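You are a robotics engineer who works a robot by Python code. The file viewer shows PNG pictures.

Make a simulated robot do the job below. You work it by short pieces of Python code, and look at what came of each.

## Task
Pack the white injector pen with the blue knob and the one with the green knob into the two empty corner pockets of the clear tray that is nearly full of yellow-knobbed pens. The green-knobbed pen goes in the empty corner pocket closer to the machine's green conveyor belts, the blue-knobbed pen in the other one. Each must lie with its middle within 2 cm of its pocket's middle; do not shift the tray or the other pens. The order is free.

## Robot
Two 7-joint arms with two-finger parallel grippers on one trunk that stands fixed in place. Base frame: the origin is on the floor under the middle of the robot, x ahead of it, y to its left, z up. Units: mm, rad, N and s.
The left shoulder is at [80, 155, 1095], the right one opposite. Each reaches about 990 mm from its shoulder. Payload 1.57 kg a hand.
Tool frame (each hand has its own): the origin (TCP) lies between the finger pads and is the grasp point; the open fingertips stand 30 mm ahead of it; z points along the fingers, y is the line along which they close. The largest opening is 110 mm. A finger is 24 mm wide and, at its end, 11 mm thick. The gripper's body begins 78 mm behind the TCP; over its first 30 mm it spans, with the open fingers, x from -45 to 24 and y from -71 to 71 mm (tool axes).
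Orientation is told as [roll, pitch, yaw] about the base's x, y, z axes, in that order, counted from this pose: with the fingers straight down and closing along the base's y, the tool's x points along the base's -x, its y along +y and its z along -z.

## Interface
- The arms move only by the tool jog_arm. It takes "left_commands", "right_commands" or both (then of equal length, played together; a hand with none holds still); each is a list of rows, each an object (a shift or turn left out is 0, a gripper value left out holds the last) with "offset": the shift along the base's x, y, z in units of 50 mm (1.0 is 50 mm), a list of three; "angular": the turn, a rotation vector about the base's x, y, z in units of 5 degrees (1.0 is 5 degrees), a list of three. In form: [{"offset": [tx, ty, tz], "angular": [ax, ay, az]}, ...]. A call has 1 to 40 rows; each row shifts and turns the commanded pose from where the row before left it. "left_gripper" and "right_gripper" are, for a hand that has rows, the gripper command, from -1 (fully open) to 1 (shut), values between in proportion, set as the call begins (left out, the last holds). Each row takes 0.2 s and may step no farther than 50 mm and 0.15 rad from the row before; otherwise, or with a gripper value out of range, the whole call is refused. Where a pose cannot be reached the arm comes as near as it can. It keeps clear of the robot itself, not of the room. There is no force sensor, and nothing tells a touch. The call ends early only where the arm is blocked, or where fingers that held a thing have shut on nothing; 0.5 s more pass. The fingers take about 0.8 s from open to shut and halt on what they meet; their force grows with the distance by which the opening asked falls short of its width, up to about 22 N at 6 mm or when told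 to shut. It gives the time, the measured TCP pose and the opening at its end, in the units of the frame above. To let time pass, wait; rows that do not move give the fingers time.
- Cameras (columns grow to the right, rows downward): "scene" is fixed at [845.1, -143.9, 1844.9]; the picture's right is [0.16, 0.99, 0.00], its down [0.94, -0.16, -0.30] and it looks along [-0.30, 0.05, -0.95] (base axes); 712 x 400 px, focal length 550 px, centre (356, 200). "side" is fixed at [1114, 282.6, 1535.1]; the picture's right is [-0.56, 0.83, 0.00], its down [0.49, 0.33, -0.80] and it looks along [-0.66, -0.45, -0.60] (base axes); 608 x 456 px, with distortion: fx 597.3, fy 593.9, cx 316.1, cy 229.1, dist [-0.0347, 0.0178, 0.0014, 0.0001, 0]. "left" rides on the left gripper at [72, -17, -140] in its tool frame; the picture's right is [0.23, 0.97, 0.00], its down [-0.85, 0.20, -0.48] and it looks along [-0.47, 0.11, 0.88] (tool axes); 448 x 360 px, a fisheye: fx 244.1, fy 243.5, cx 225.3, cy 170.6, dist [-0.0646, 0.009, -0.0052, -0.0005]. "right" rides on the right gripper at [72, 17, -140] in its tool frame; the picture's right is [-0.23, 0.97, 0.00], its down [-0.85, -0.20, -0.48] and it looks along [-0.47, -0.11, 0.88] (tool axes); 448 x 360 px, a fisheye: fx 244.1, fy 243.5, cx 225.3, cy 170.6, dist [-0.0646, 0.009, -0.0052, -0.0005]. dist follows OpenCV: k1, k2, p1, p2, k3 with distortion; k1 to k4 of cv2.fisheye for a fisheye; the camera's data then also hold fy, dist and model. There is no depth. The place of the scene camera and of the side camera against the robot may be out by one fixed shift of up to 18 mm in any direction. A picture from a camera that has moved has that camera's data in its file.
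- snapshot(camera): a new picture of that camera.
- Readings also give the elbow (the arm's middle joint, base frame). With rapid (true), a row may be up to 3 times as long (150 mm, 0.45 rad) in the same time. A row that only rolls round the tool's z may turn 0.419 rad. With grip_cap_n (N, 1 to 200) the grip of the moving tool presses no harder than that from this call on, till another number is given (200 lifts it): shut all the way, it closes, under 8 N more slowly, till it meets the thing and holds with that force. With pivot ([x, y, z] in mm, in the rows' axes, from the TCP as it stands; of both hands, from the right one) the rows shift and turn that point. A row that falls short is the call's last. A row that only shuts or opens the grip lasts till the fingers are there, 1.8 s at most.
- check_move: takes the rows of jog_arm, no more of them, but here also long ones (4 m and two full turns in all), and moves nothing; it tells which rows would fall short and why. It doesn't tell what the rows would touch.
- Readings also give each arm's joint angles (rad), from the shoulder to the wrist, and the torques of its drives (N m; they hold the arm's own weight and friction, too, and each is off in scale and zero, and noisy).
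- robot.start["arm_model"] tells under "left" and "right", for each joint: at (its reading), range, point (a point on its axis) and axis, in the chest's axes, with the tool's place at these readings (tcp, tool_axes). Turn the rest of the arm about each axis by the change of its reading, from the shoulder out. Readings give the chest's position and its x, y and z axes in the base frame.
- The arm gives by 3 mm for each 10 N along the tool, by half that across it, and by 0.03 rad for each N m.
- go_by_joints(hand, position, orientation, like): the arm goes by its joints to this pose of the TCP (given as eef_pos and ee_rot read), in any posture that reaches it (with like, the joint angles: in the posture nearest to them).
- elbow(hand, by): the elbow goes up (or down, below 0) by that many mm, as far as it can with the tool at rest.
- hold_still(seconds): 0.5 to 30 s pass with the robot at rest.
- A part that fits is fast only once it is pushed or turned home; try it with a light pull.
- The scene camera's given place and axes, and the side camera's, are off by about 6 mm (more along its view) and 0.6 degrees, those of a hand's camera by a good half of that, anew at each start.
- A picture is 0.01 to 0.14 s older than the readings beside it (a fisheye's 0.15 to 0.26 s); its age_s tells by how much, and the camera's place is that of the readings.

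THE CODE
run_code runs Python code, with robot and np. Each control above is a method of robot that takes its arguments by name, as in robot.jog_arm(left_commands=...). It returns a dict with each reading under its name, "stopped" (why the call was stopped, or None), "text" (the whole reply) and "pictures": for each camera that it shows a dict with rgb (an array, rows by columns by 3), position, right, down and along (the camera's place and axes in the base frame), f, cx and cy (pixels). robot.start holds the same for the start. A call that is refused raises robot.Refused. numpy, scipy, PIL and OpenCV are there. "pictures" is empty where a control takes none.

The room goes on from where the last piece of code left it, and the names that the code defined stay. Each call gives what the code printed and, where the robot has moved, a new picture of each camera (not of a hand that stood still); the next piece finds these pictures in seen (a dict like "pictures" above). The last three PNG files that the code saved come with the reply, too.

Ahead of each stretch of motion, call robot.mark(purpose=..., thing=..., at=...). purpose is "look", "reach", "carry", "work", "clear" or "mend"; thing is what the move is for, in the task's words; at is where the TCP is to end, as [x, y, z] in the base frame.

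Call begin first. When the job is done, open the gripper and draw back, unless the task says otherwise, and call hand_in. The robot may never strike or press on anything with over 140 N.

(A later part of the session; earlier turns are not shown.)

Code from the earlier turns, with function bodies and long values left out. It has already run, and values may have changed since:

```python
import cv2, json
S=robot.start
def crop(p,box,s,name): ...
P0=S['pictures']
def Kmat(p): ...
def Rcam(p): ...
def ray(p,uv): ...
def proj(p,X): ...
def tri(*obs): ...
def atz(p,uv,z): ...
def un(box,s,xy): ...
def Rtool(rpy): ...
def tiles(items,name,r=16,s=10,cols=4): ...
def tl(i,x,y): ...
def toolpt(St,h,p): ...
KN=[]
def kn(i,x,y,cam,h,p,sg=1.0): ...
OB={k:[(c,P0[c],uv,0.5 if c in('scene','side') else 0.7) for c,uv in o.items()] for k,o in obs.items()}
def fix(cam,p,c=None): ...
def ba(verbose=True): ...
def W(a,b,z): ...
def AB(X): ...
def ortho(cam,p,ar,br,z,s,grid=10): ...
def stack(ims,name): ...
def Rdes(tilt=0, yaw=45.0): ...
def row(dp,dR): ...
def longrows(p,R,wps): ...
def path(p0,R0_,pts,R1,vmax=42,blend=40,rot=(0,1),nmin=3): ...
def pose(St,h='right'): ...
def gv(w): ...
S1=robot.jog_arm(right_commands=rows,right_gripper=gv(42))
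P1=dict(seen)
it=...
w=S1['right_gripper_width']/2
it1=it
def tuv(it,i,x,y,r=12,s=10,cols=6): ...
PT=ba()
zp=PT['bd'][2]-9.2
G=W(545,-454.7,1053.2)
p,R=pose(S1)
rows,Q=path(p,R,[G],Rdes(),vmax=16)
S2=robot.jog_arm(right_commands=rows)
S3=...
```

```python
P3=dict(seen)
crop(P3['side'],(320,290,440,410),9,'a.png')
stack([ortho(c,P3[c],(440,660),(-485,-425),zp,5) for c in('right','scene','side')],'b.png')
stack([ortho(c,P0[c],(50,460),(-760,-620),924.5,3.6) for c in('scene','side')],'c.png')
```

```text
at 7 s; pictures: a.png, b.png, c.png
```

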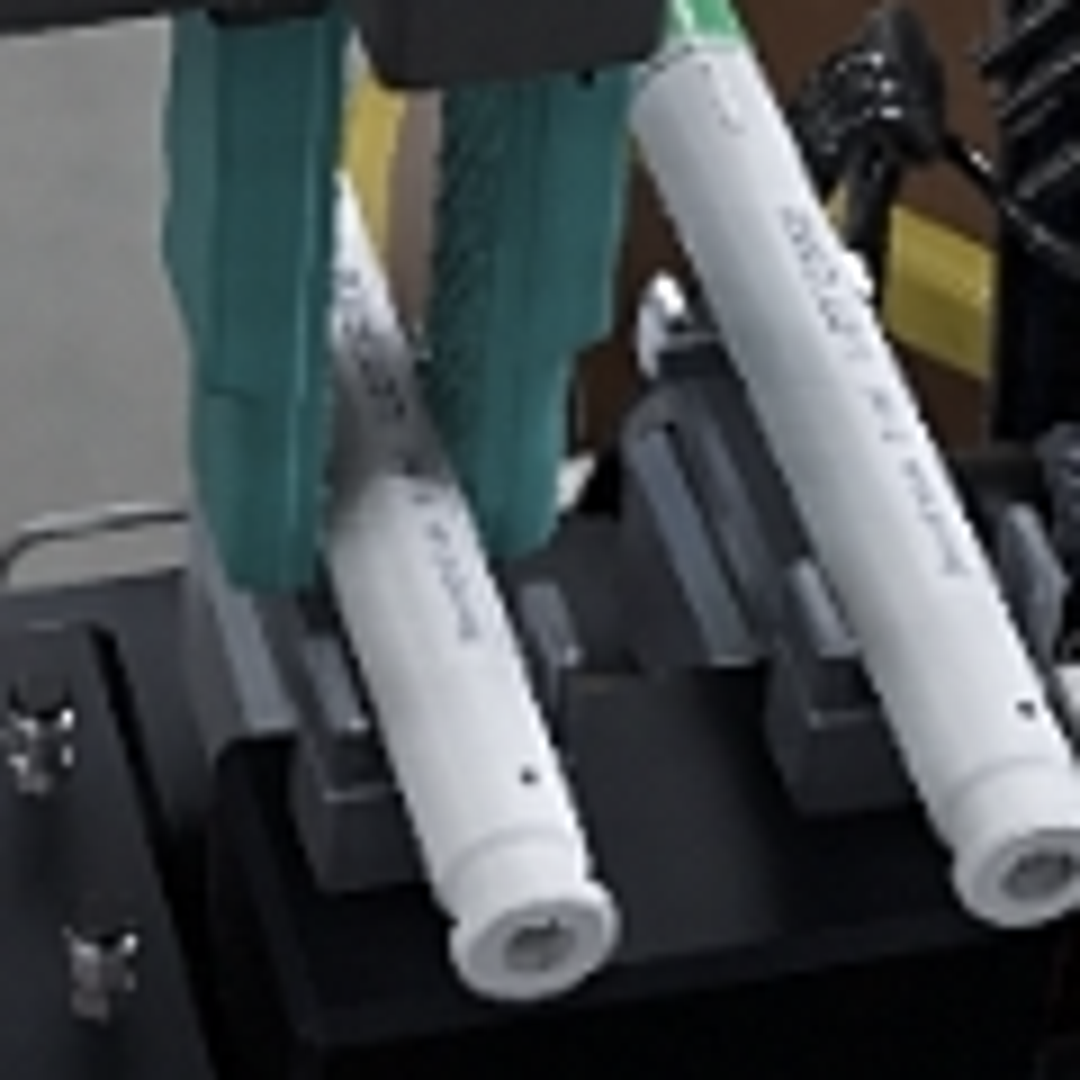

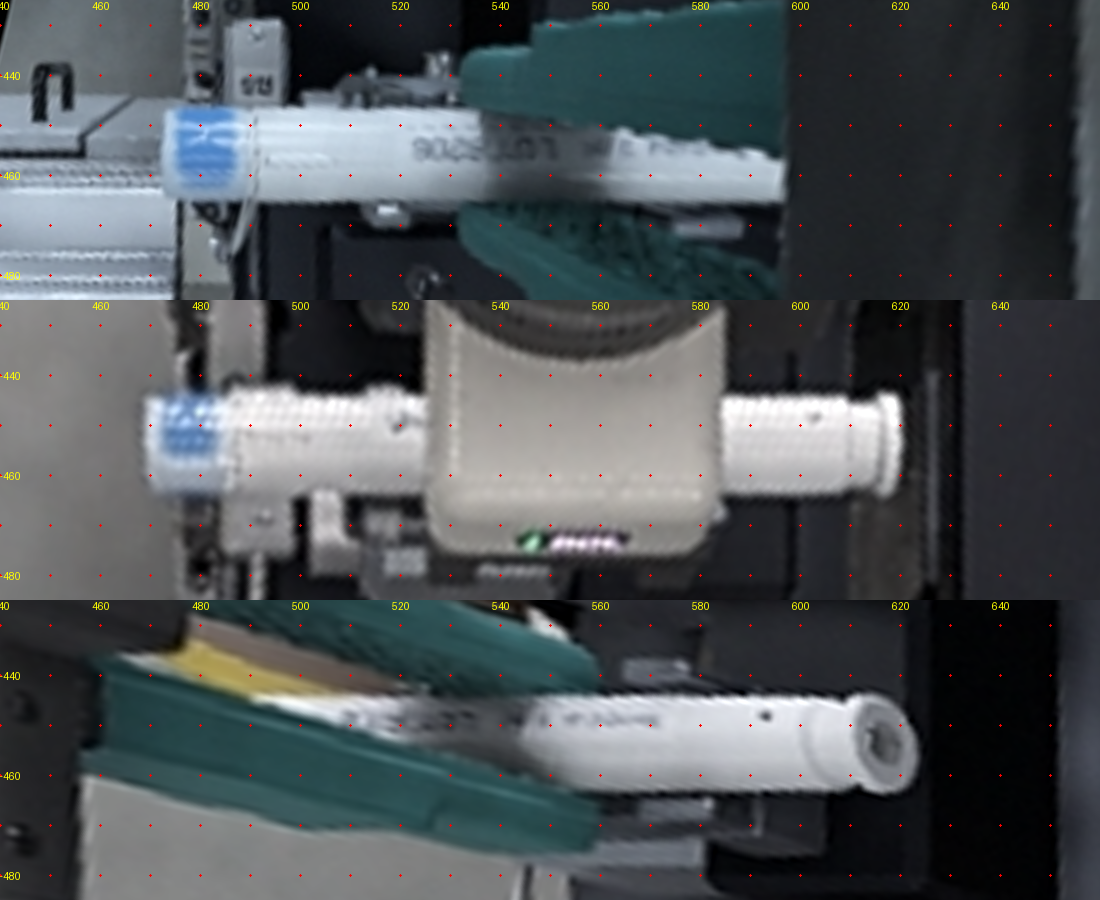

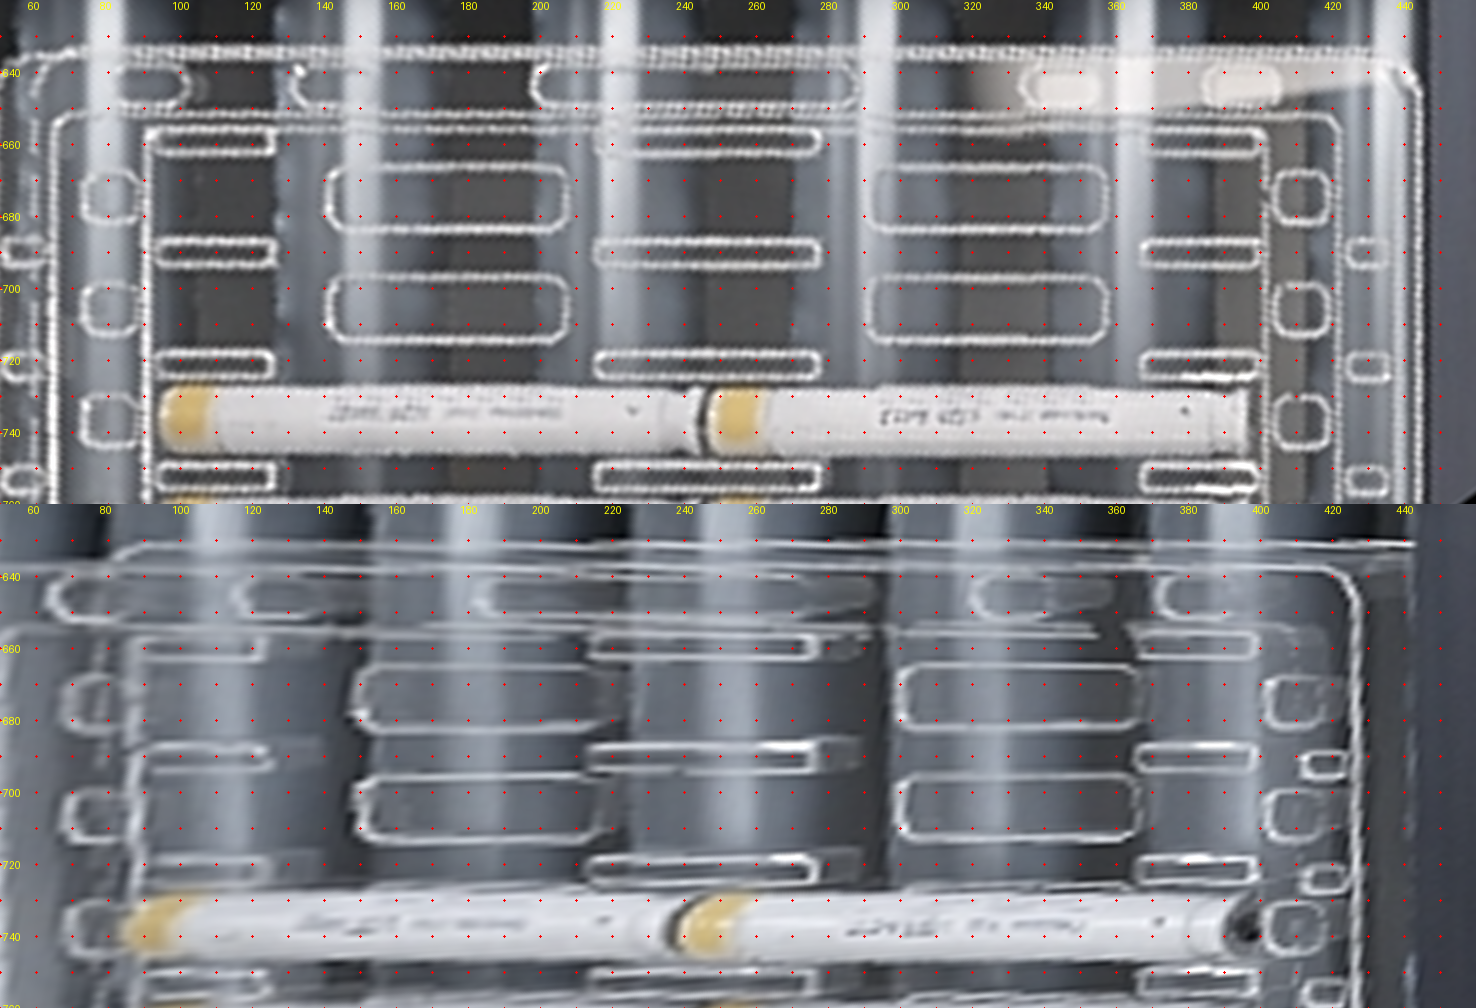

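```python
for St,P in((S,P0),(S1,P1),(S3,P3)):
    p,R=pose(St);print(R.T@(P['right']['position']-p),(Rcam(P['right'])@R).round(4).tolist(),P['right']['age_s'])
r=robot.snapshot(camera='right');print(r['text']);P3b=r['pictures']
print(P3b['right']['position'],P3['right']['position'])
it=[(P['right'],proj(fix('right',P['right']),PT[k])[0],k) for P in (P3,P3b) for k in['b1','b2','b3','b4','b5','b6','r1','r2','r3']]
tiles(it,'a.png',r=12,s=10,cols=6);it3=it
```

```text
[  72.30791951   15.98378832 -139.41184773] [[-0.2289, 0.9734, 0.0012], [-0.8538, -0.2001, -0.4805], [-0.4675, -0.111, 0.877]] 0.235
[  73.15431162   16.37090993 -141.3       ] [[-0.227, 0.9739, 0.0009], [-0.8557, -0.1989, -0.4778], [-0.4651, -0.1093, 0.8785]] 0.215
[  71.16819202   14.40045883 -139.25798085] [[-0.2277, 0.9737, 0.0013], [-0.8556, -0.1994, -0.4778], [-0.4649, -0.11, 0.8786]] 0.228
taken
[ 645.3   24.2 1192.2] [ 645.3   24.2 1192.2]
at 7 s; pictures: a.png
```

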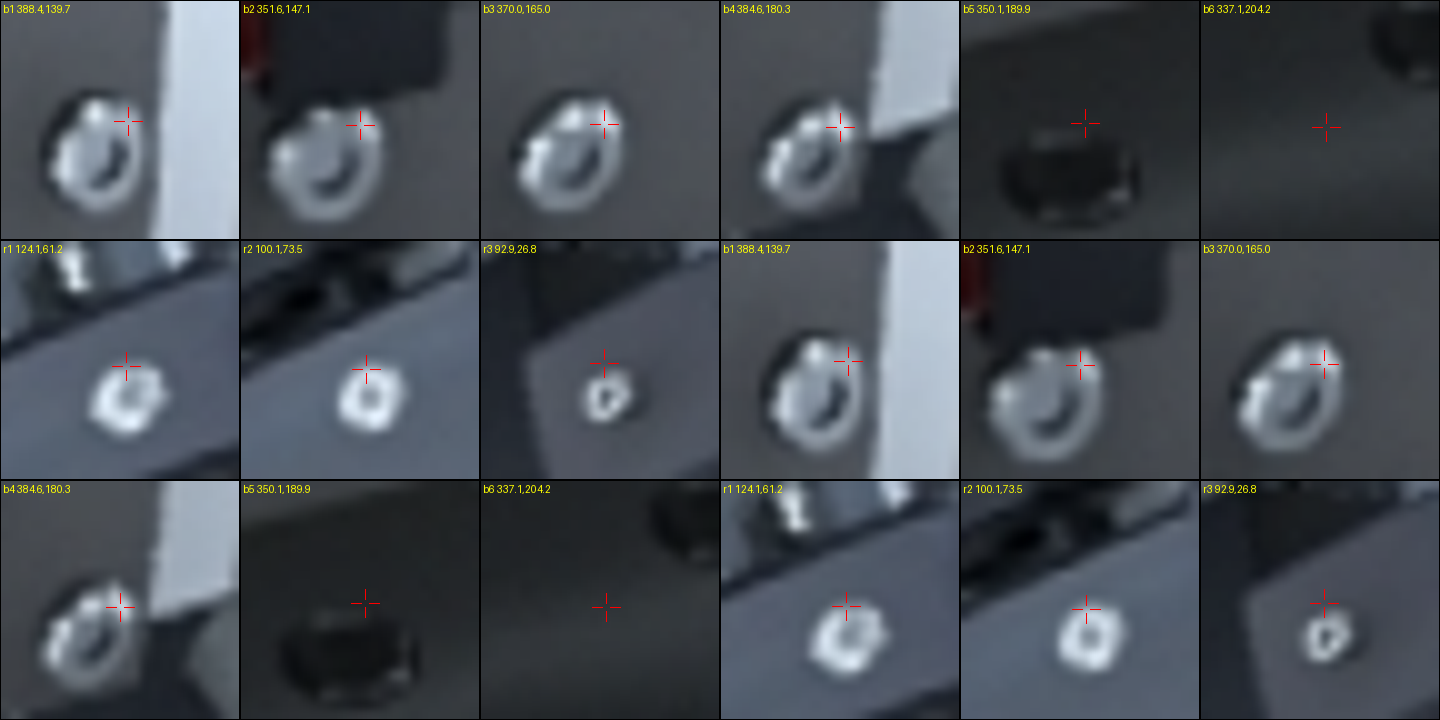

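```python
MOUNT={'right':(np.array([72,17,-140.]),np.array([[-0.2279,0.9737,0.001],[-0.855,-0.1995,-0.4787],[-0.4658,-0.110,0.878]]))}
def rig(P,St):
    p,R=pose(St);q=P['right'];q['position']=p+R@MOUNT['right'][0];q['right'],q['down'],q['along']=MOUNT['right'][1]@R.T
for P,St in((P0,S),(P1,S1),(P3,S3)): rig(P,St)
for i,k,xy in((0,'b1',(97,154)),(1,'b2',(326,162)),(2,'b3',(570,157)),(3,'b4',(809,156)),(6,'r1',(128,398)),(7,'r2',(371,398)),(8,'r3',(608,396))):
    OB[k].append(('right',P3['right'],tuv(it3,i,*xy),0.7))
for k in OB: OB[k]=[(c,p,uv,0.7 if c=='right' else s) for c,p,uv,s in OB[k]]
PT=ba()
for k in ['gd','bd','pd1','qd1','s1']: print(k,AB(PT[k]).round(1))
zp=PT['bd'][2]-9.2
stack([ortho(c,P3[c],(440,660),(-485,-425),zp+1,5) for c in('right','scene','side')],'b.png')
stack([ortho(c,P0[c],(50,460),(-760,-620),PT['pd1'][2]-8,3.6) for c in('scene','side')],'c.png')
```

```text
scene [-3.8 -2.2 18.3] [-0.17  0.26  0.45]
side [-2.4 11.2  9.4] [-0.41 -0.09 -0.18]
left [-0.1  1.2  2.3] [-0.06  0.03 -0.09]
right [2.4 2.6 0.3] [ 0.27 -0.13  0.18]
shift [ -3.4  -2.6 -13.5  11.3] cost 29.358362738495217
scene left (-1, -60.5, 30) [0.9 0.1]
scene left (-1, 60.5, 30) [0.4 0.4]
scene right (-1, -60.5, 30) [-0.2 -0.2]
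scene right (-1, 60.5, 30) [-0.5 -0.6]
side left (-1, -60.5, 30) [0.3 0.3]
side left (-1, 60.5, 30) [0.1 0.5]
side right (-1, -60.5, 30) [-0.5 -0.5]
side right (-1, 60.5, 30) [-0.6 -0.2]
side right (1, -55, 30) [ 0.1 -0.6]
side right (1, 66, 30) [ 0.  -0.1]
left left (1, -55, 30) [0.8 0. ]
left left (-1, -55, 30) [-0.4  1.9]
left left (1, 55, 30) [-0.6  0. ]
left left (-1, 55, 30) [-0.7 -0.2]
right right (1, -55, 30) [ 0.5 -0.6]
right right (-1, -55, 30) [ 1.  -0.7]
right right (1, 55, 30) [-1.4 -0.2]
right right (-1, 55, 30) [-0.4  1.3]
side right (-1, -25.4, 30) [ 2.1 -0.6]
side right (-1, 25.4, 30) [ 0.  -0.5]
right right (1, -20.9, 30) [0.8 0.1]
right right (1, 20.9, 30) [-0.8  1.1]
s1 [ 585.8 -166.   947.8] [0.4, 0.1, 0.8, 1.1]
s2 [ 601.7 -181.   949.3] [0.3, 0.1, 0.4, 0.2]
s3 [ 303.9 -448.6  947.6] [0.1, 0.1, 0.3]
s4 [ 318.9 -464.6  949.4] [0.2, 0.2, 0.2]
b1 [ 621.7  185.4 1023.3] [0.2, 0.1, 0.8, 0.9, 0.8]
b2 [ 651.4  155.8 1023.3] [0.0, 0.0, 1.1, 0.8]
b3 [ 652.1  186.3 1023.3] [0.0, 0.0, 1.0, 0.8]
b4 [ 652.7  216.7 1023.3] [0.1, 0.1, 0.8, 0.8]
b5 [ 682.   186.7 1023.2] [0.2, 0.0, 0.3]
b6 [ 702.3  191.  1018.5] [0.4, 0.1, 0.5]
gd [ 702.9  148.8 1037.3] [0.1, 0.2, 0.2]
bd [ 745.3  106.3 1037.5] [0.1, 0.3, 0.4]
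r1 [710.4 -65.7 930.6] [0.1, 0.2, 0.4, 0.8]
r2 [736.5 -89.  930.6] [0.3, 0.2, 0.4, 0.7]
r3 [ 684.2 -113.3  955.6] [0.1, 0.2, 0.4, 0.7]
pd1 [ 680.3 -357.7  932.4] [0.1, 0.1]
pd2 [ 701.6 -379.6  932.5] [0.0, 0.0]
pd3 [ 723.6 -401.9  932.4] [0.1, 0.2]
pd5 [ 768.5 -445.5  932.4] [0.1, 0.1]
pd6 [ 792.2 -469.7  932.8] [0.2, 0.3]
qd1 [ 788.5 -250.   932.6] [0.1, 0.1]
gd [ 602.2 -391.8 1037.3]
bd [ 602.1 -451.8 1037.5]
pd1 [ 228.1 -734.   932.4]
qd1 [ 380.7 -734.3  932.6]
s1 [ 296.9 -531.6  947.8]
at 7 s; pictures: b.png, c.png
```

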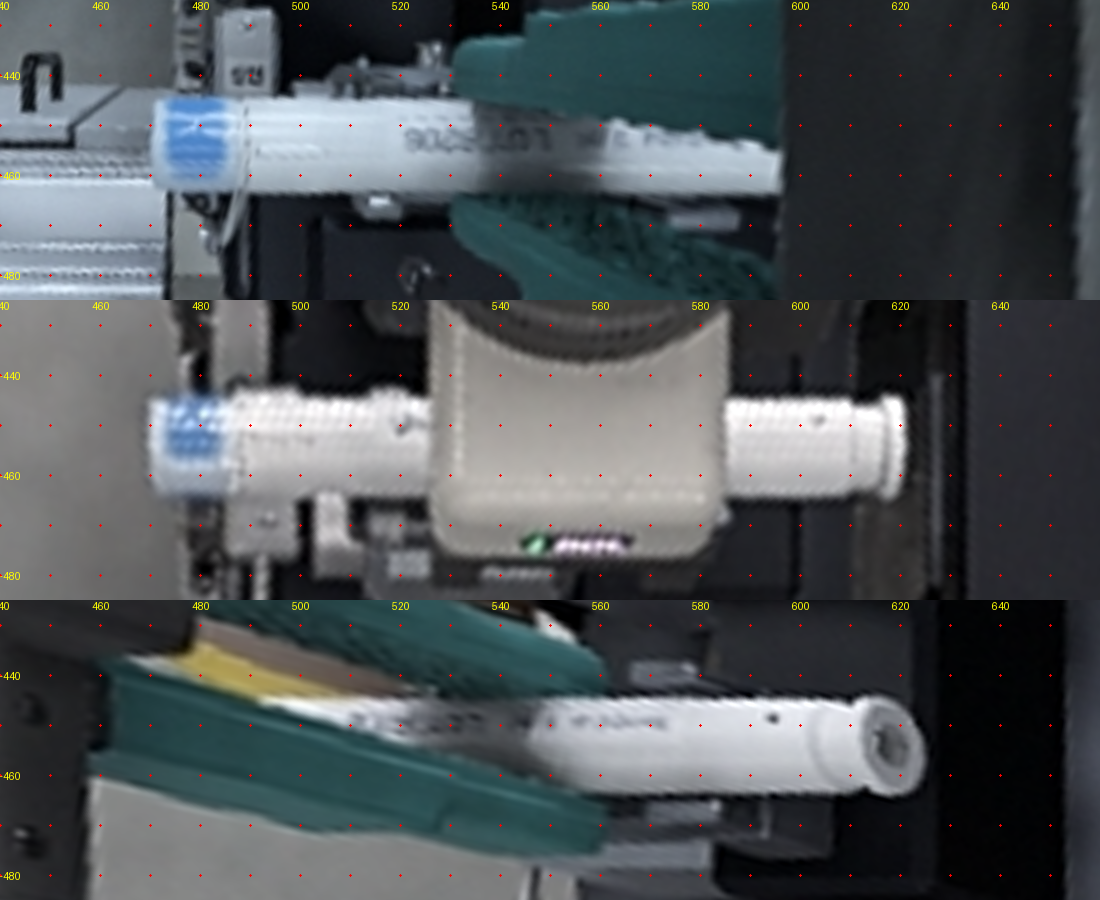

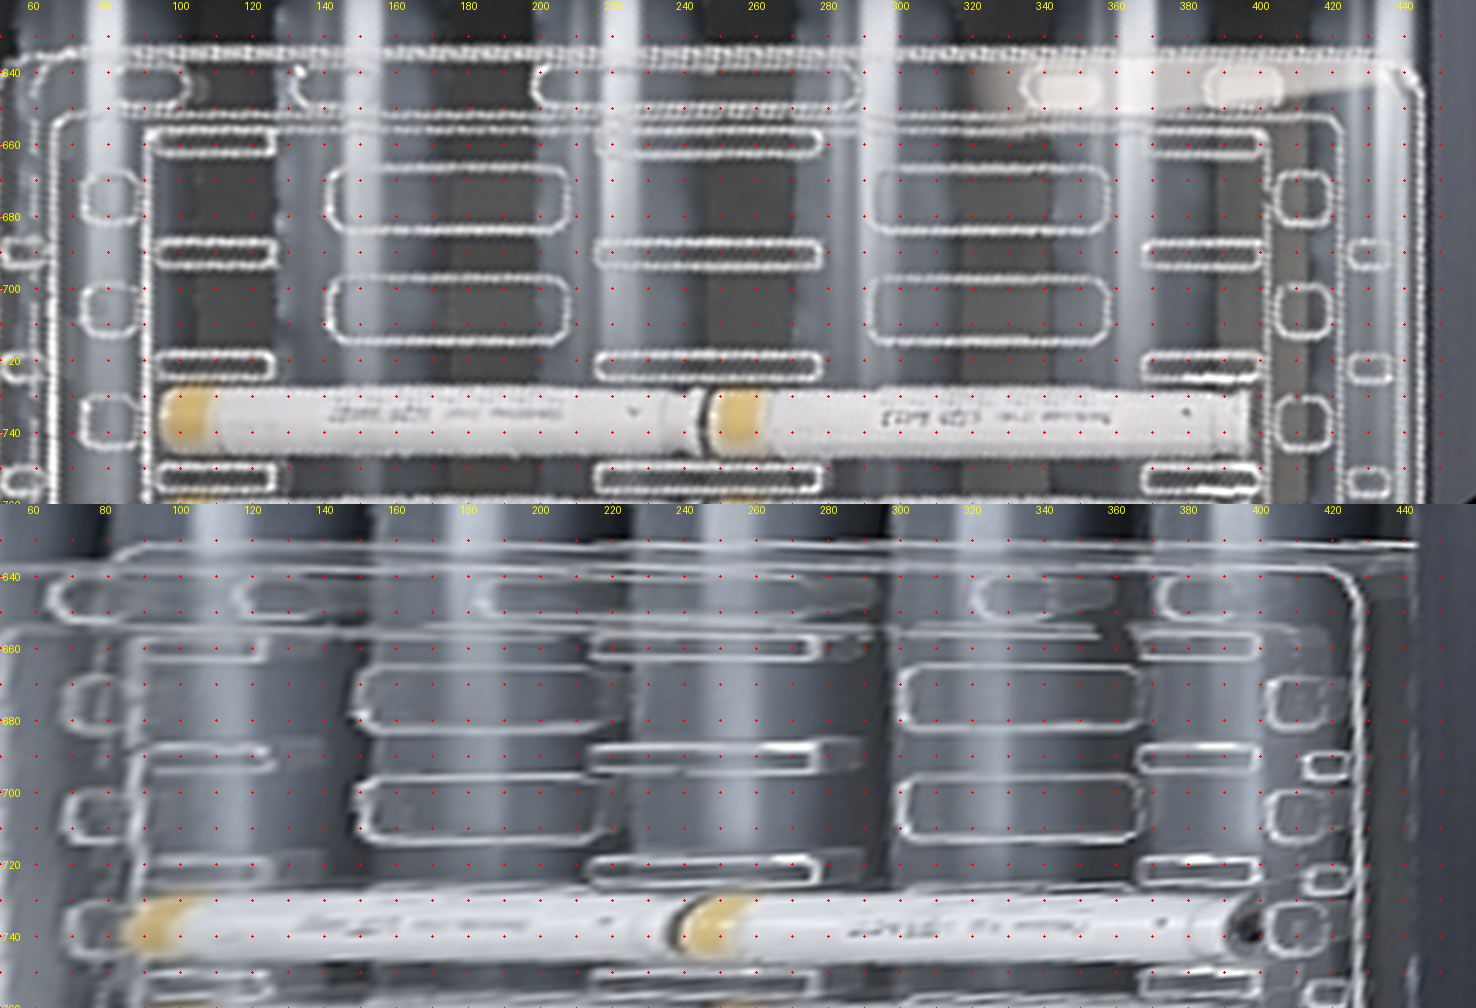

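```python
p,R=pose(S3)
H=W(168.7,-676.8,978)
rows,Q=path(p,R,[p+[0,0,62],H+[0,0,65],H],Rdes(),blend=[(42,70),(110,55)])
print(len(rows),np.array([AB(q) for q in Q]).round(0))
c=robot.check_move(right_commands=rows)['text'];print(c)
if c.startswith('every'):
    robot.mark(purpose='carry',thing='white injector pen with the blue knob',at=W(168.7,-676.8,950).round(1).tolist())
    S4=robot.jog_arm(right_commands=rows)
    print(AB(S4['right_eef_pos']),S4['right_ee_rot'],S4['right_gripper_width'],S4['stopped'],S4['time'])
```

```text
17 [[ 544. -454. 1053.]
 [ 544. -454. 1058.]
 [ 544. -454. 1074.]
 [ 536. -459. 1097.]
 [ 510. -475. 1106.]
 [ 477. -494. 1102.]
 [ 442. -515. 1095.]
 [ 407. -535. 1089.]
 [ 372. -556. 1082.]
 [ 337. -577. 1075.]
 [ 303. -597. 1069.]
 [ 268. -618. 1062.]
 [ 233. -639. 1054.]
 [ 202. -657. 1041.]
 [ 180. -670. 1021.]
 [ 170. -676.  999.]
 [ 169. -677.  983.]
 [ 169. -677.  978.]]
every row is in reach
[ 169.13994206 -678.11540316  979.6       ] [-0.001, -0.001, 0.786] 17.9 None 11.2
at 11 s; pictures: scene, right, side
```

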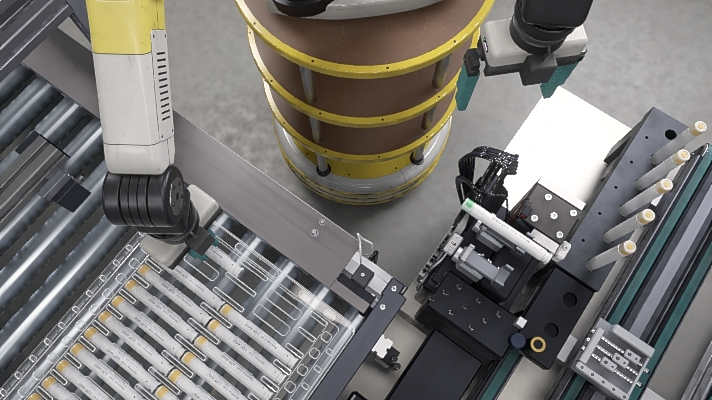

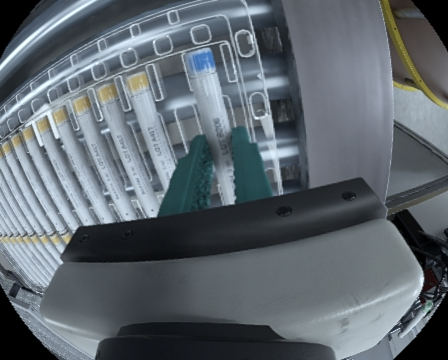

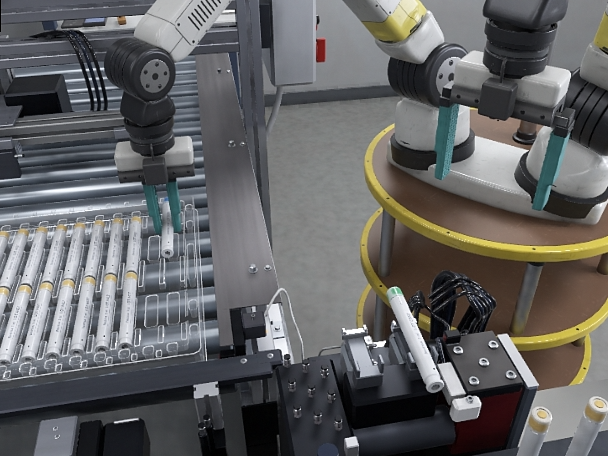

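```python
P4=dict(seen);rig(P4,S4)
crop(P4['right'],(110,0,310,210),5.5,'a.png')
stack([ortho('right',P4['right'],(40,280),(-770,-620),925.7,6)],'b.png')
zq=S4['right_eef_pos'][2]-24
stack([ortho(c,P4[c],(60,280),(-710,-645),zq,6) for c in('right','scene','side')],'c.png')
```

```text
at 11 s; pictures: a.png, b.png, c.png
```

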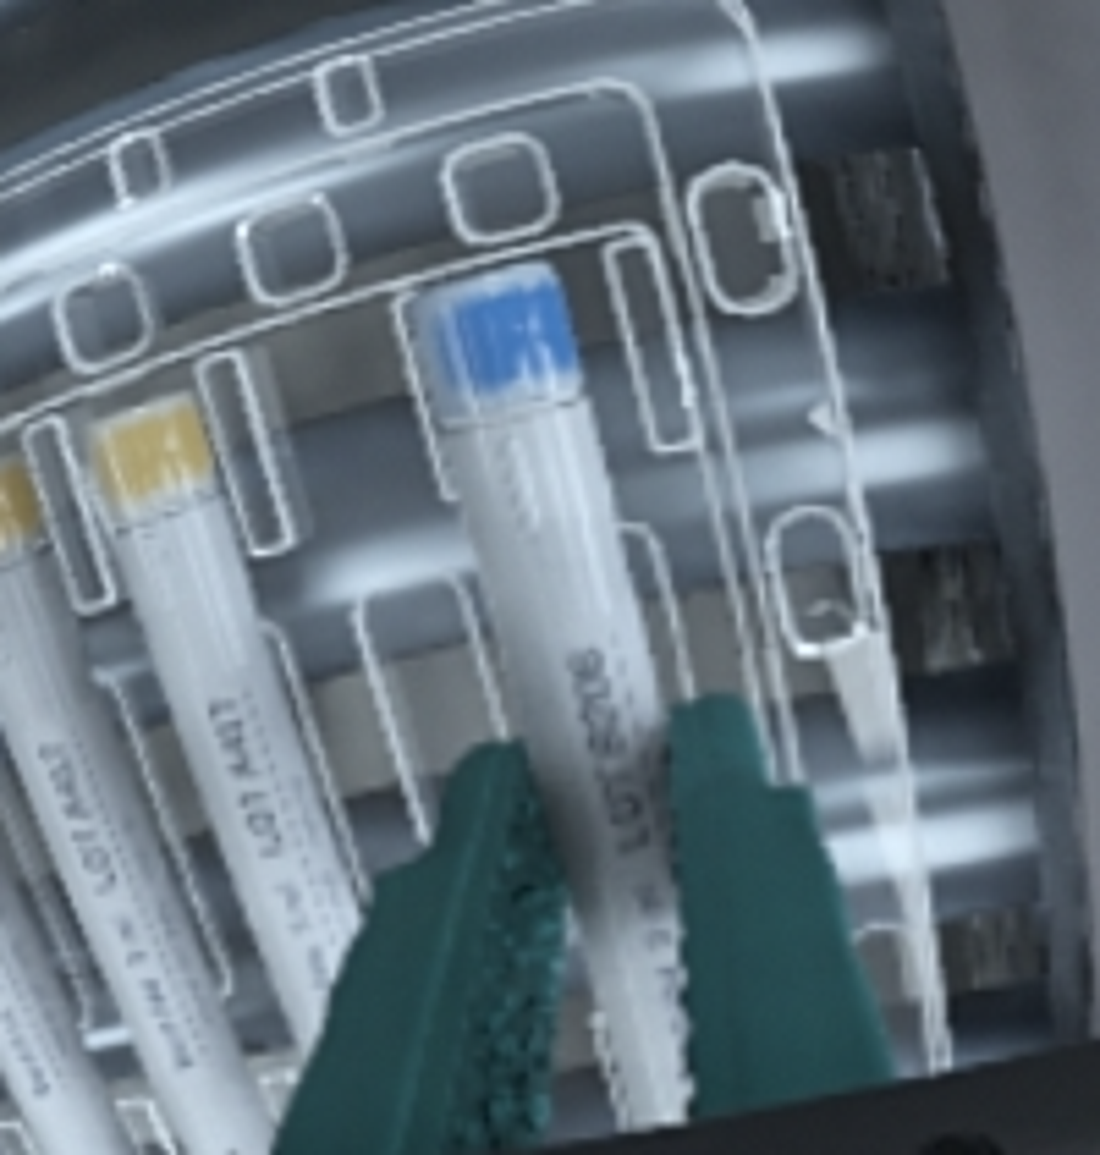

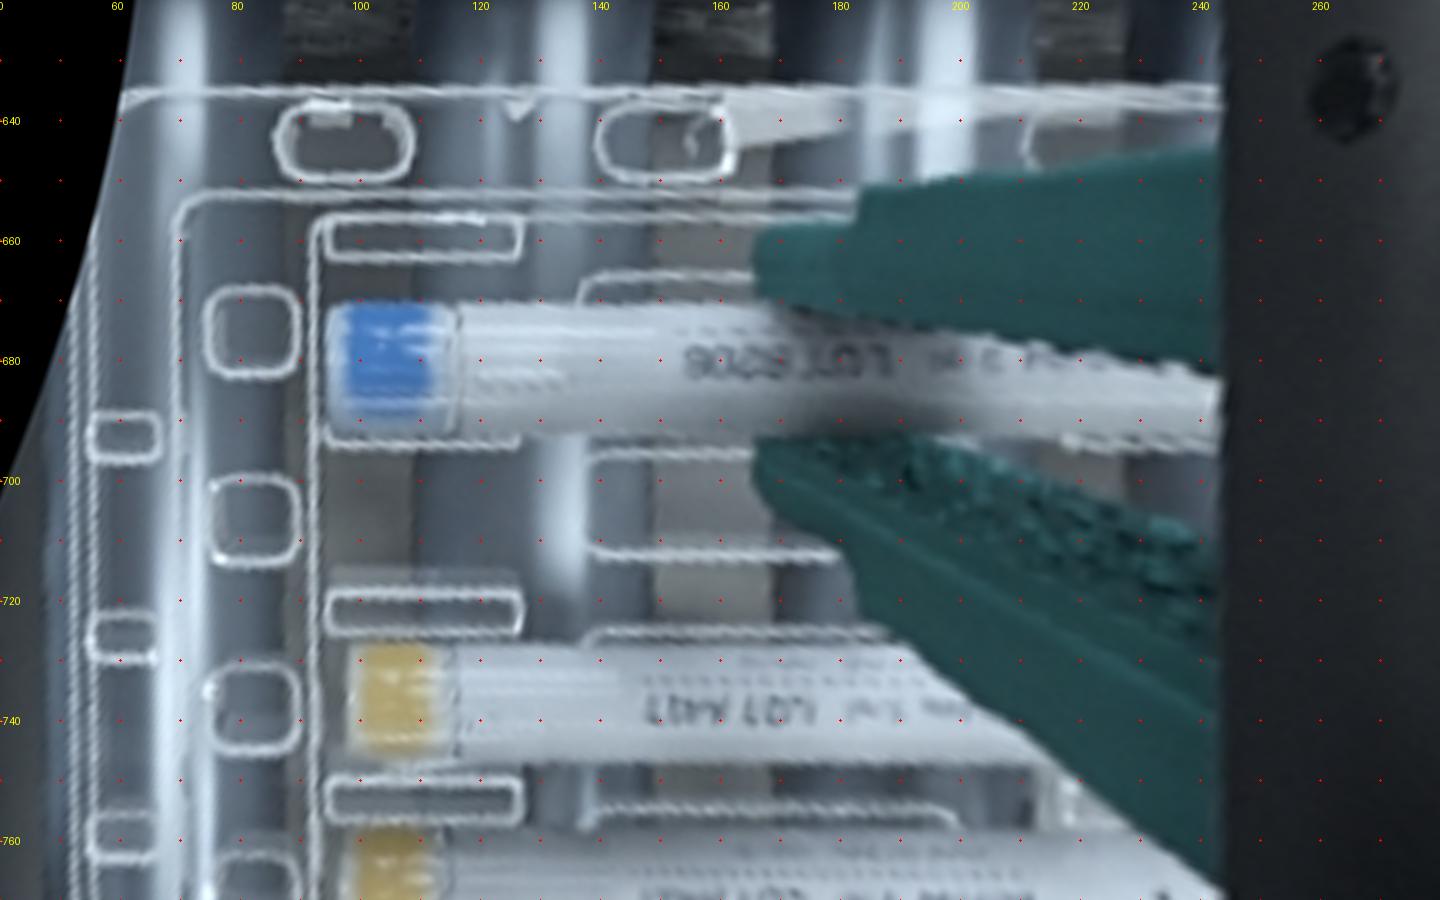

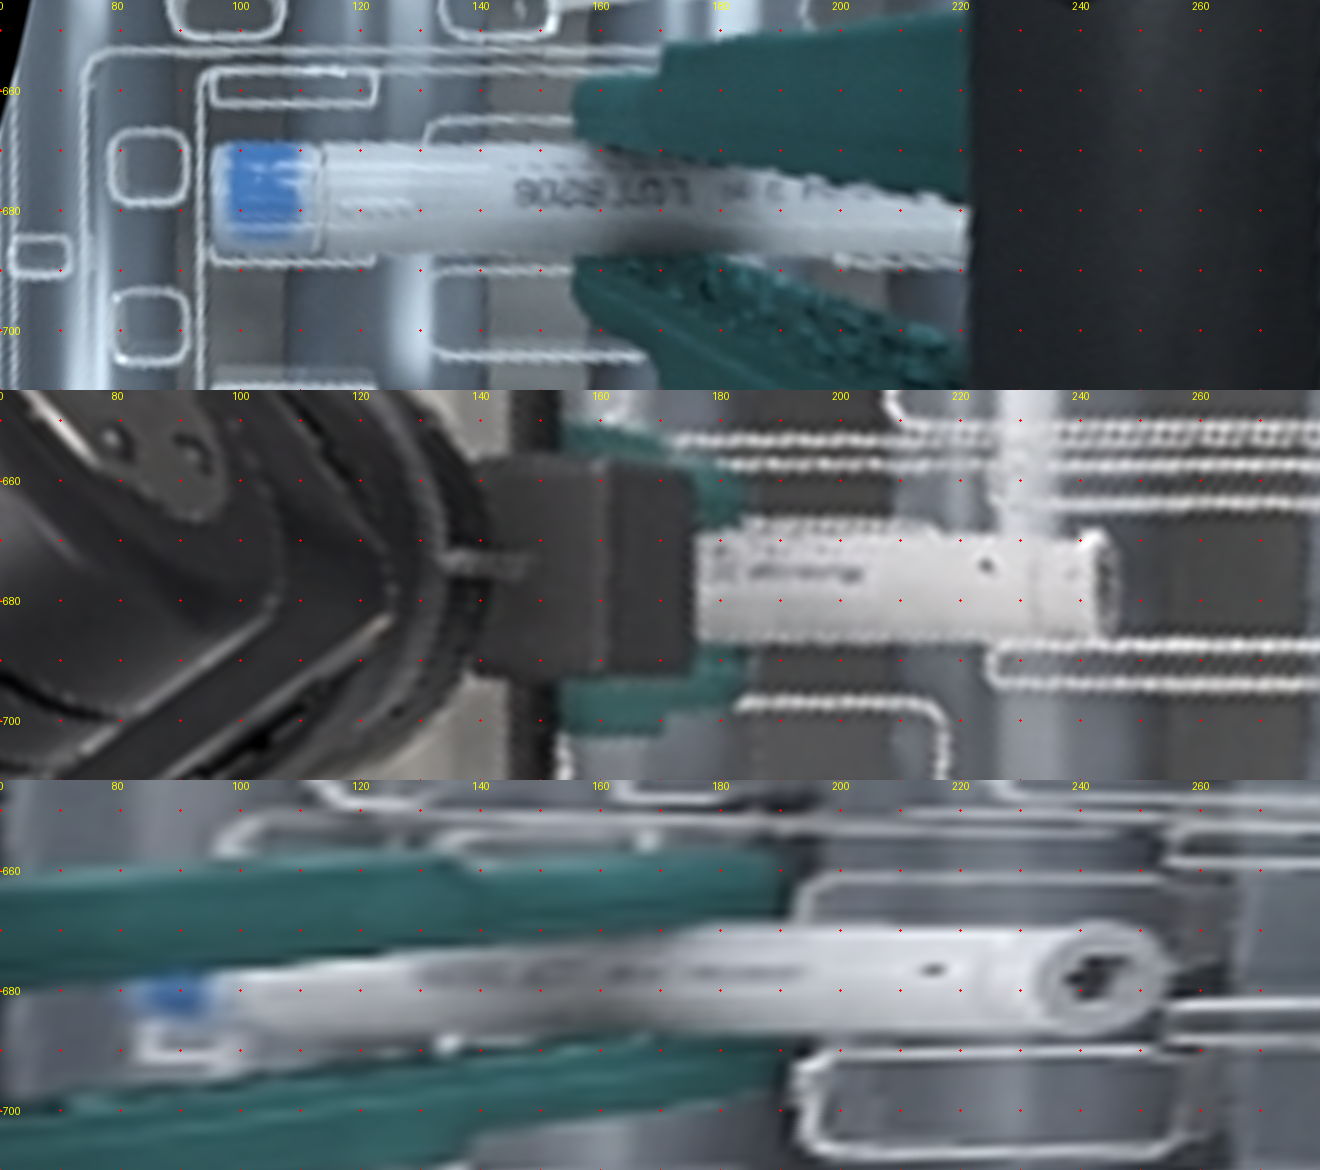

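```python
T=W(168.8,-677.6,949.8)
robot.mark(purpose='carry',thing='white injector pen with the blue knob',at=T.round(1).tolist())
def rep(St): print(AB(St['right_eef_pos']).round(1),St['right_ee_rot'],St['right_gripper_width'],St['stopped'],St['time'],St['right_joint torques'])
p,R=pose(S4);rows,Q=path(p,R,[T+[0,0,10]],R,vmax=10)
S5=robot.jog_arm(right_commands=rows);rep(S4);rep(S5)
e=AB(np.array(S5['right_eef_pos'])-T)
if S5['stopped'] is None and abs(e[1])<1.0 and abs(e[0])<1.5:
    rows=[row(W(-e[0],-e[1],-e[2]*.3),np.eye(3)),row(W(0,0,-e[2]*.45),np.eye(3)),row(W(0,0,-e[2]*.25),np.eye(3))]
    S6=robot.jog_arm(right_commands=rows);rep(S6)
```

```text
[ 169.1 -678.1  979.6] [-0.001, -0.001, 0.786] 17.9 None 11.2 [-2.66, -22.09, 2.64, -6.47, 0.06, -0.08, 0.15]
[ 167.7 -677.9  957.8] [0.005, 0.0, 0.789] 17.9 None 12.2 [-2.97, -22.52, 2.36, -5.53, 0.16, -0.23, 0.02]
[ 170.3 -676.6  949.7] [0.005, 0.0, 0.789] 17.9 None 13.2 [-2.96, -22.03, 2.91, -5.77, 0.18, -0.17, 0.02]
at 13 s; pictures: scene, right, side
```

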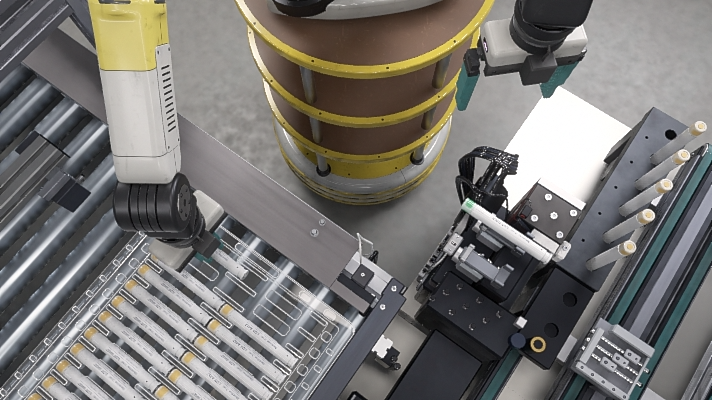

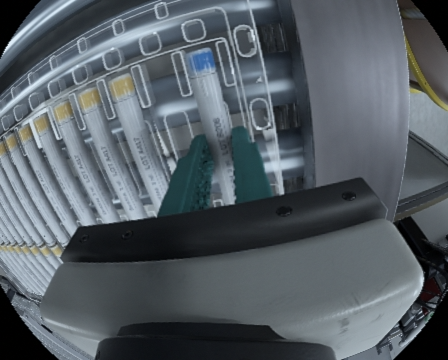

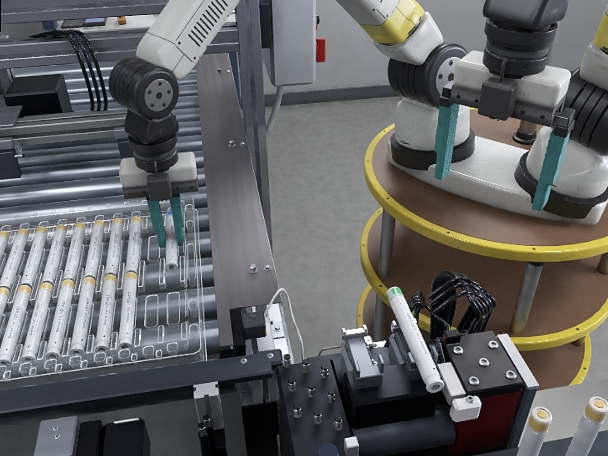

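```python
P6=dict(seen);rig(P6,S6)
stack([ortho('right',P6['right'],(50,240),(-750,-625),925.7,7.5)],'b.png')
stack([ortho(c,P[c],(60,290),(-750,-630),925.7,4) for c,P in(('scene',P6),('side',P6),('side',P0))],'c.png')
def shift(Pa,Pb,cam,box):
    f=lambda P:cv2.cvtColor(P[cam]['rgb'],cv2.COLOR_RGB2GRAY).astype(np.float32)[box[1]:box[3],box[0]:box[2]]
    hp=lambda g:cv2.GaussianBlur(g,(0,0),0.7)-cv2.GaussianBlur(g,(0,0),2.5)
    M=np.eye(2,3,dtype=np.float32);cc,M=cv2.findTransformECC(hp(f(Pa)),hp(f(Pb)),M,cv2.MOTION_TRANSLATION,(3,100,1e-6),None,1)
    return M[:,2].round(2),round(cc,2)
def traychk(P): print('tray px shift',shift(P0,P,'scene',(250,300,345,395)),shift(P0,P,'scene',(40,310,200,398)),shift(P0,P,'side',(0,215,110,370)),'ref',shift(P0,P,'scene',(345,235,420,320)),shift(P0,P,'side',(215,250,290,400)))
traychk(P6)
```

```text
tray px shift (array([0.01, 0.  ], dtype=float32), 1.0) (array([0.01, 0.01], dtype=float32), 1.0) (array([-0.02,  0.01], dtype=float32), 0.99) ref (array([ 0.01, -0.03], dtype=float32), 1.0) (array([-0.  ,  0.01], dtype=float32), 0.96)
at 13 s; pictures: b.png, c.png
```

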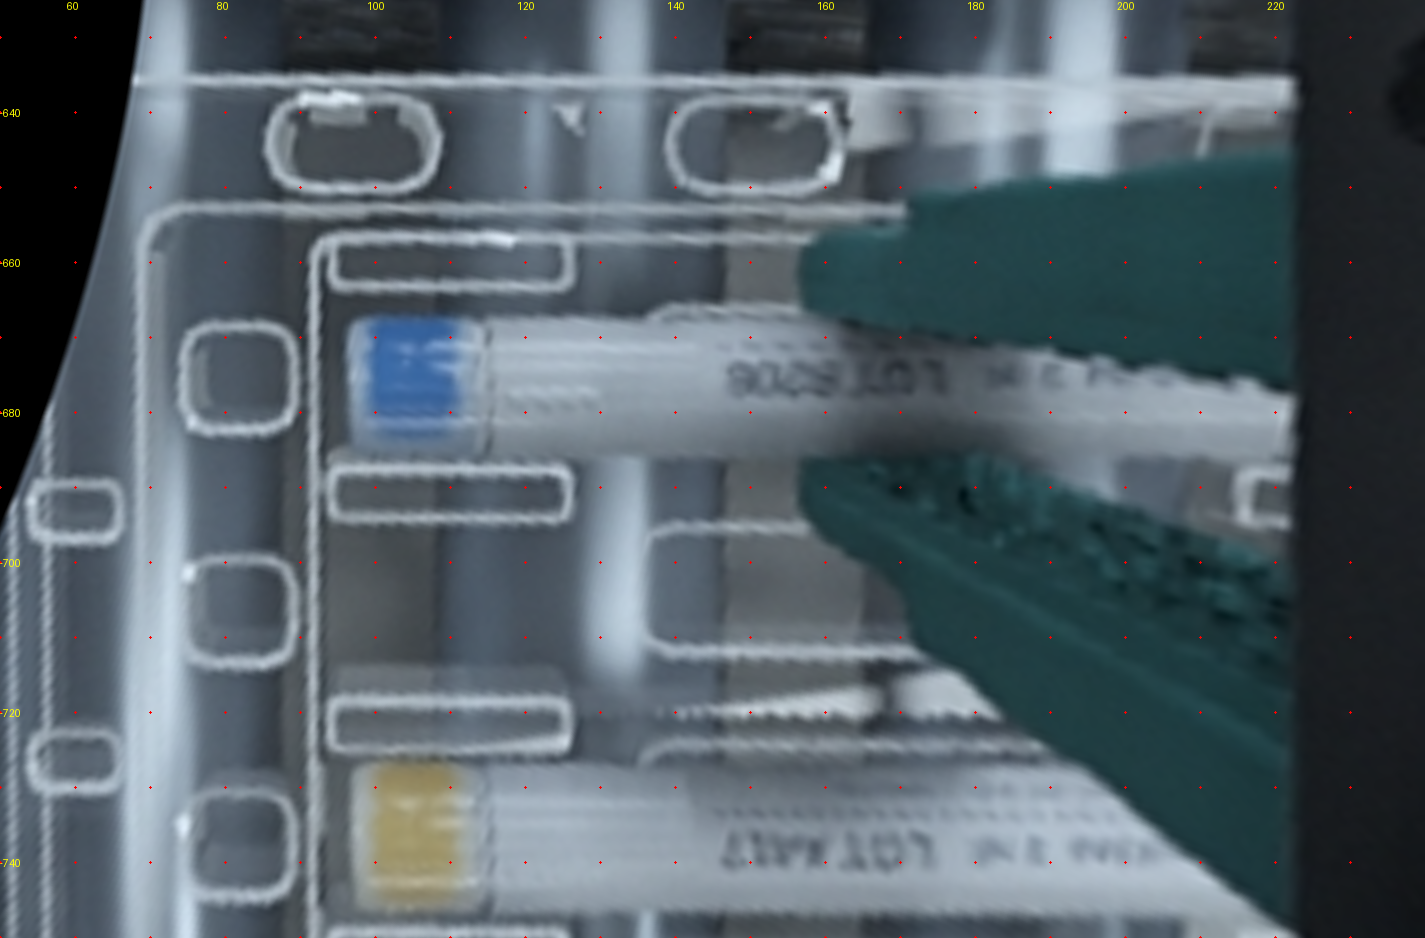

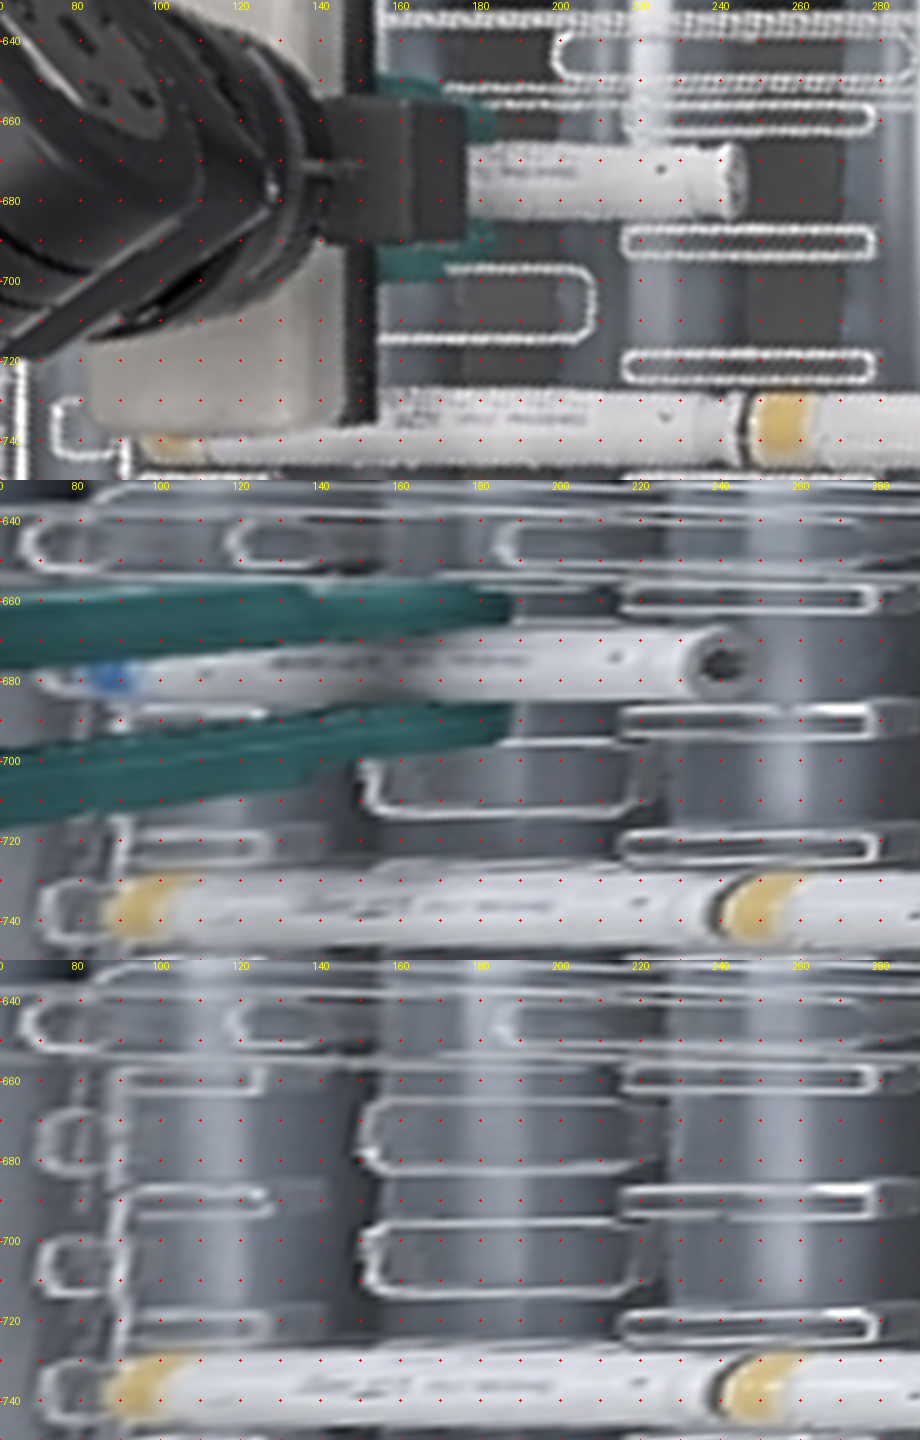

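```python
p,R=pose(S6);I=np.eye(3)
robot.mark(purpose='clear',thing='white injector pen with the blue knob',at=(p+W(-1.2,-1.5,44)).round(1).tolist())
rows=[row(W(-1.2,-1.5,-0.8),I),{},{},{}]+[row(W(0,0,d),I) for d in(3,7,11,14,10)]
S7=robot.jog_arm(right_commands=rows,right_gripper=gv(22));rep(S7)
```

```text
[ 167.2 -678.7  994. ] [0.006, 0.0, 0.789] 21.9 None 15.5 [-3.11, -21.05, 2.24, -6.52, 0.18, -0.11, 0.05]
at 16 s; pictures: scene, right, side
```

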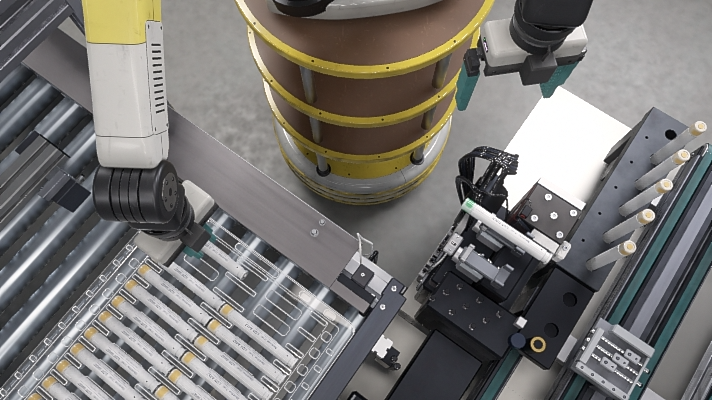

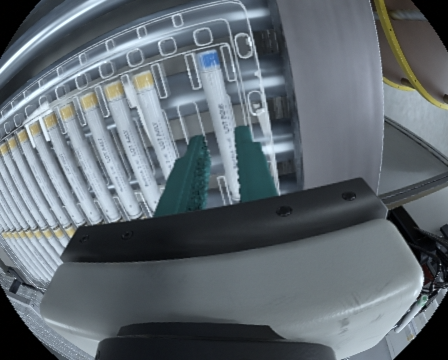

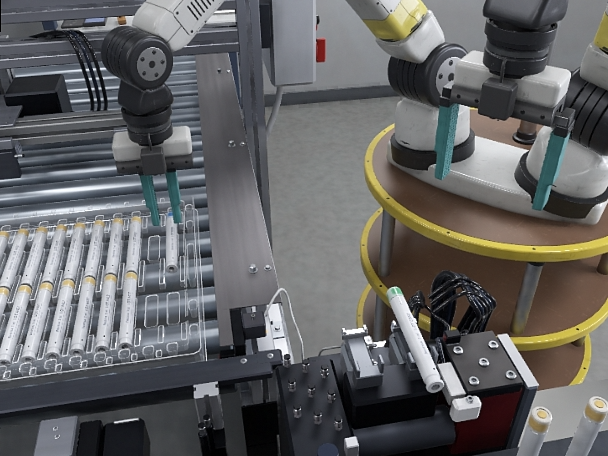

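```python
P7=dict(seen);rig(P7,S7);traychk(P7)
stack([ortho(c,P7[c],(60,440),(-750,-640),923.3,3.8) for c in('right','scene','side')],'a.png')
stack([ortho(c,P7[c],(440,660),(-480,-350),zp,5) for c in('scene','side')],'b.png')
print(S7['right_elbow'],S7['right_joint angles'])
p,R=pose(S7);G=W(545.5,-394.8,1053.2)
rows,Q=path(p,R,[p+[0,0,70],G+[0,0,85],G+[0,0,0]],Rdes(),blend=[(60,110),(90,58)],rot=(0,.8))
print(len(rows),np.array([AB(q) for q in Q]).round(0));print(robot.check_move(right_commands=rows)['text'])
# clearance of the right hand's camera and body from the resting left hand along this path
pl=np.array(S7['left_eef_pos'])
for q in Q[8:]:
    cam=q+Rdes()@np.array([72,17,-140.]);cor=q+Rdes()@np.array([24,71,-100.])
    print(q.round(0),(cam-pl).round(0),(cor-pl).round(0))
```

```text
tray px shift (array([ 0., -0.], dtype=float32), 1.0) (array([0.01, 0.01], dtype=float32), 1.0) (array([-0.02,  0.01], dtype=float32), 0.99) ref (array([ 0.01, -0.03], dtype=float32), 1.0) (array([-0.01,  0.02], dtype=float32), 0.97)
[290.2, -290.2, 1399.4] [0.41, 0.522, 0.103, 1.593, -0.237, 0.991, -0.986]
19 [[ 167. -679.  994.]
 [ 167. -679.  999.]
 [ 168. -678. 1013.]
 [ 174. -674. 1034.]
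 [ 191. -661. 1055.]
 [ 216. -642. 1070.]
 [ 247. -619. 1080.]
 [ 279. -595. 1086.]
 [ 311. -571. 1092.]
 [ 343. -546. 1099.]
 [ 376. -522. 1105.]
 [ 408. -498. 1111.]
 [ 440. -474. 1117.]
 [ 472. -450. 1124.]
 [ 503. -427. 1127.]
 [ 530. -406. 1118.]
 [ 544. -396. 1095.]
 [ 546. -395. 1072.]
 [ 546. -395. 1058.]
 [ 546. -395. 1053.]]
every row is in reach
[ 624. -183. 1092.] [  60. -336.   63.] [  56. -264.   23.]
[ 629. -144. 1099.] [  66. -296.   69.] [  62. -224.   29.]
[ 635. -104. 1105.] [  72. -256.   75.] [  67. -184.   35.]
[ 641.  -64. 1111.] [  77. -216.   81.] [  73. -144.   41.]
[ 646.  -24. 1117.] [  83. -177.   88.] [  79. -104.   48.]
[ 652.   16. 1124.] [  89. -137.   94.] [ 84. -65.  54.]
[ 657.   54. 1127.] [ 94. -98.  97.] [ 90. -26.  57.]
[ 662.   88. 1118.] [ 99. -64.  89.] [95.  8. 49.]
[ 665.  105. 1095.] [101. -47.  65.] [97. 25. 25.]
[ 665.  107. 1072.] [102. -46.  42.] [97. 26.  2.]
[ 665.  107. 1058.] [102. -46.  28.] [ 97.  26. -12.]
[ 665.  107. 1053.] [102. -46.  24.] [ 97.  26. -16.]
at 16 s; pictures: scene, side, a.png, b.png
```

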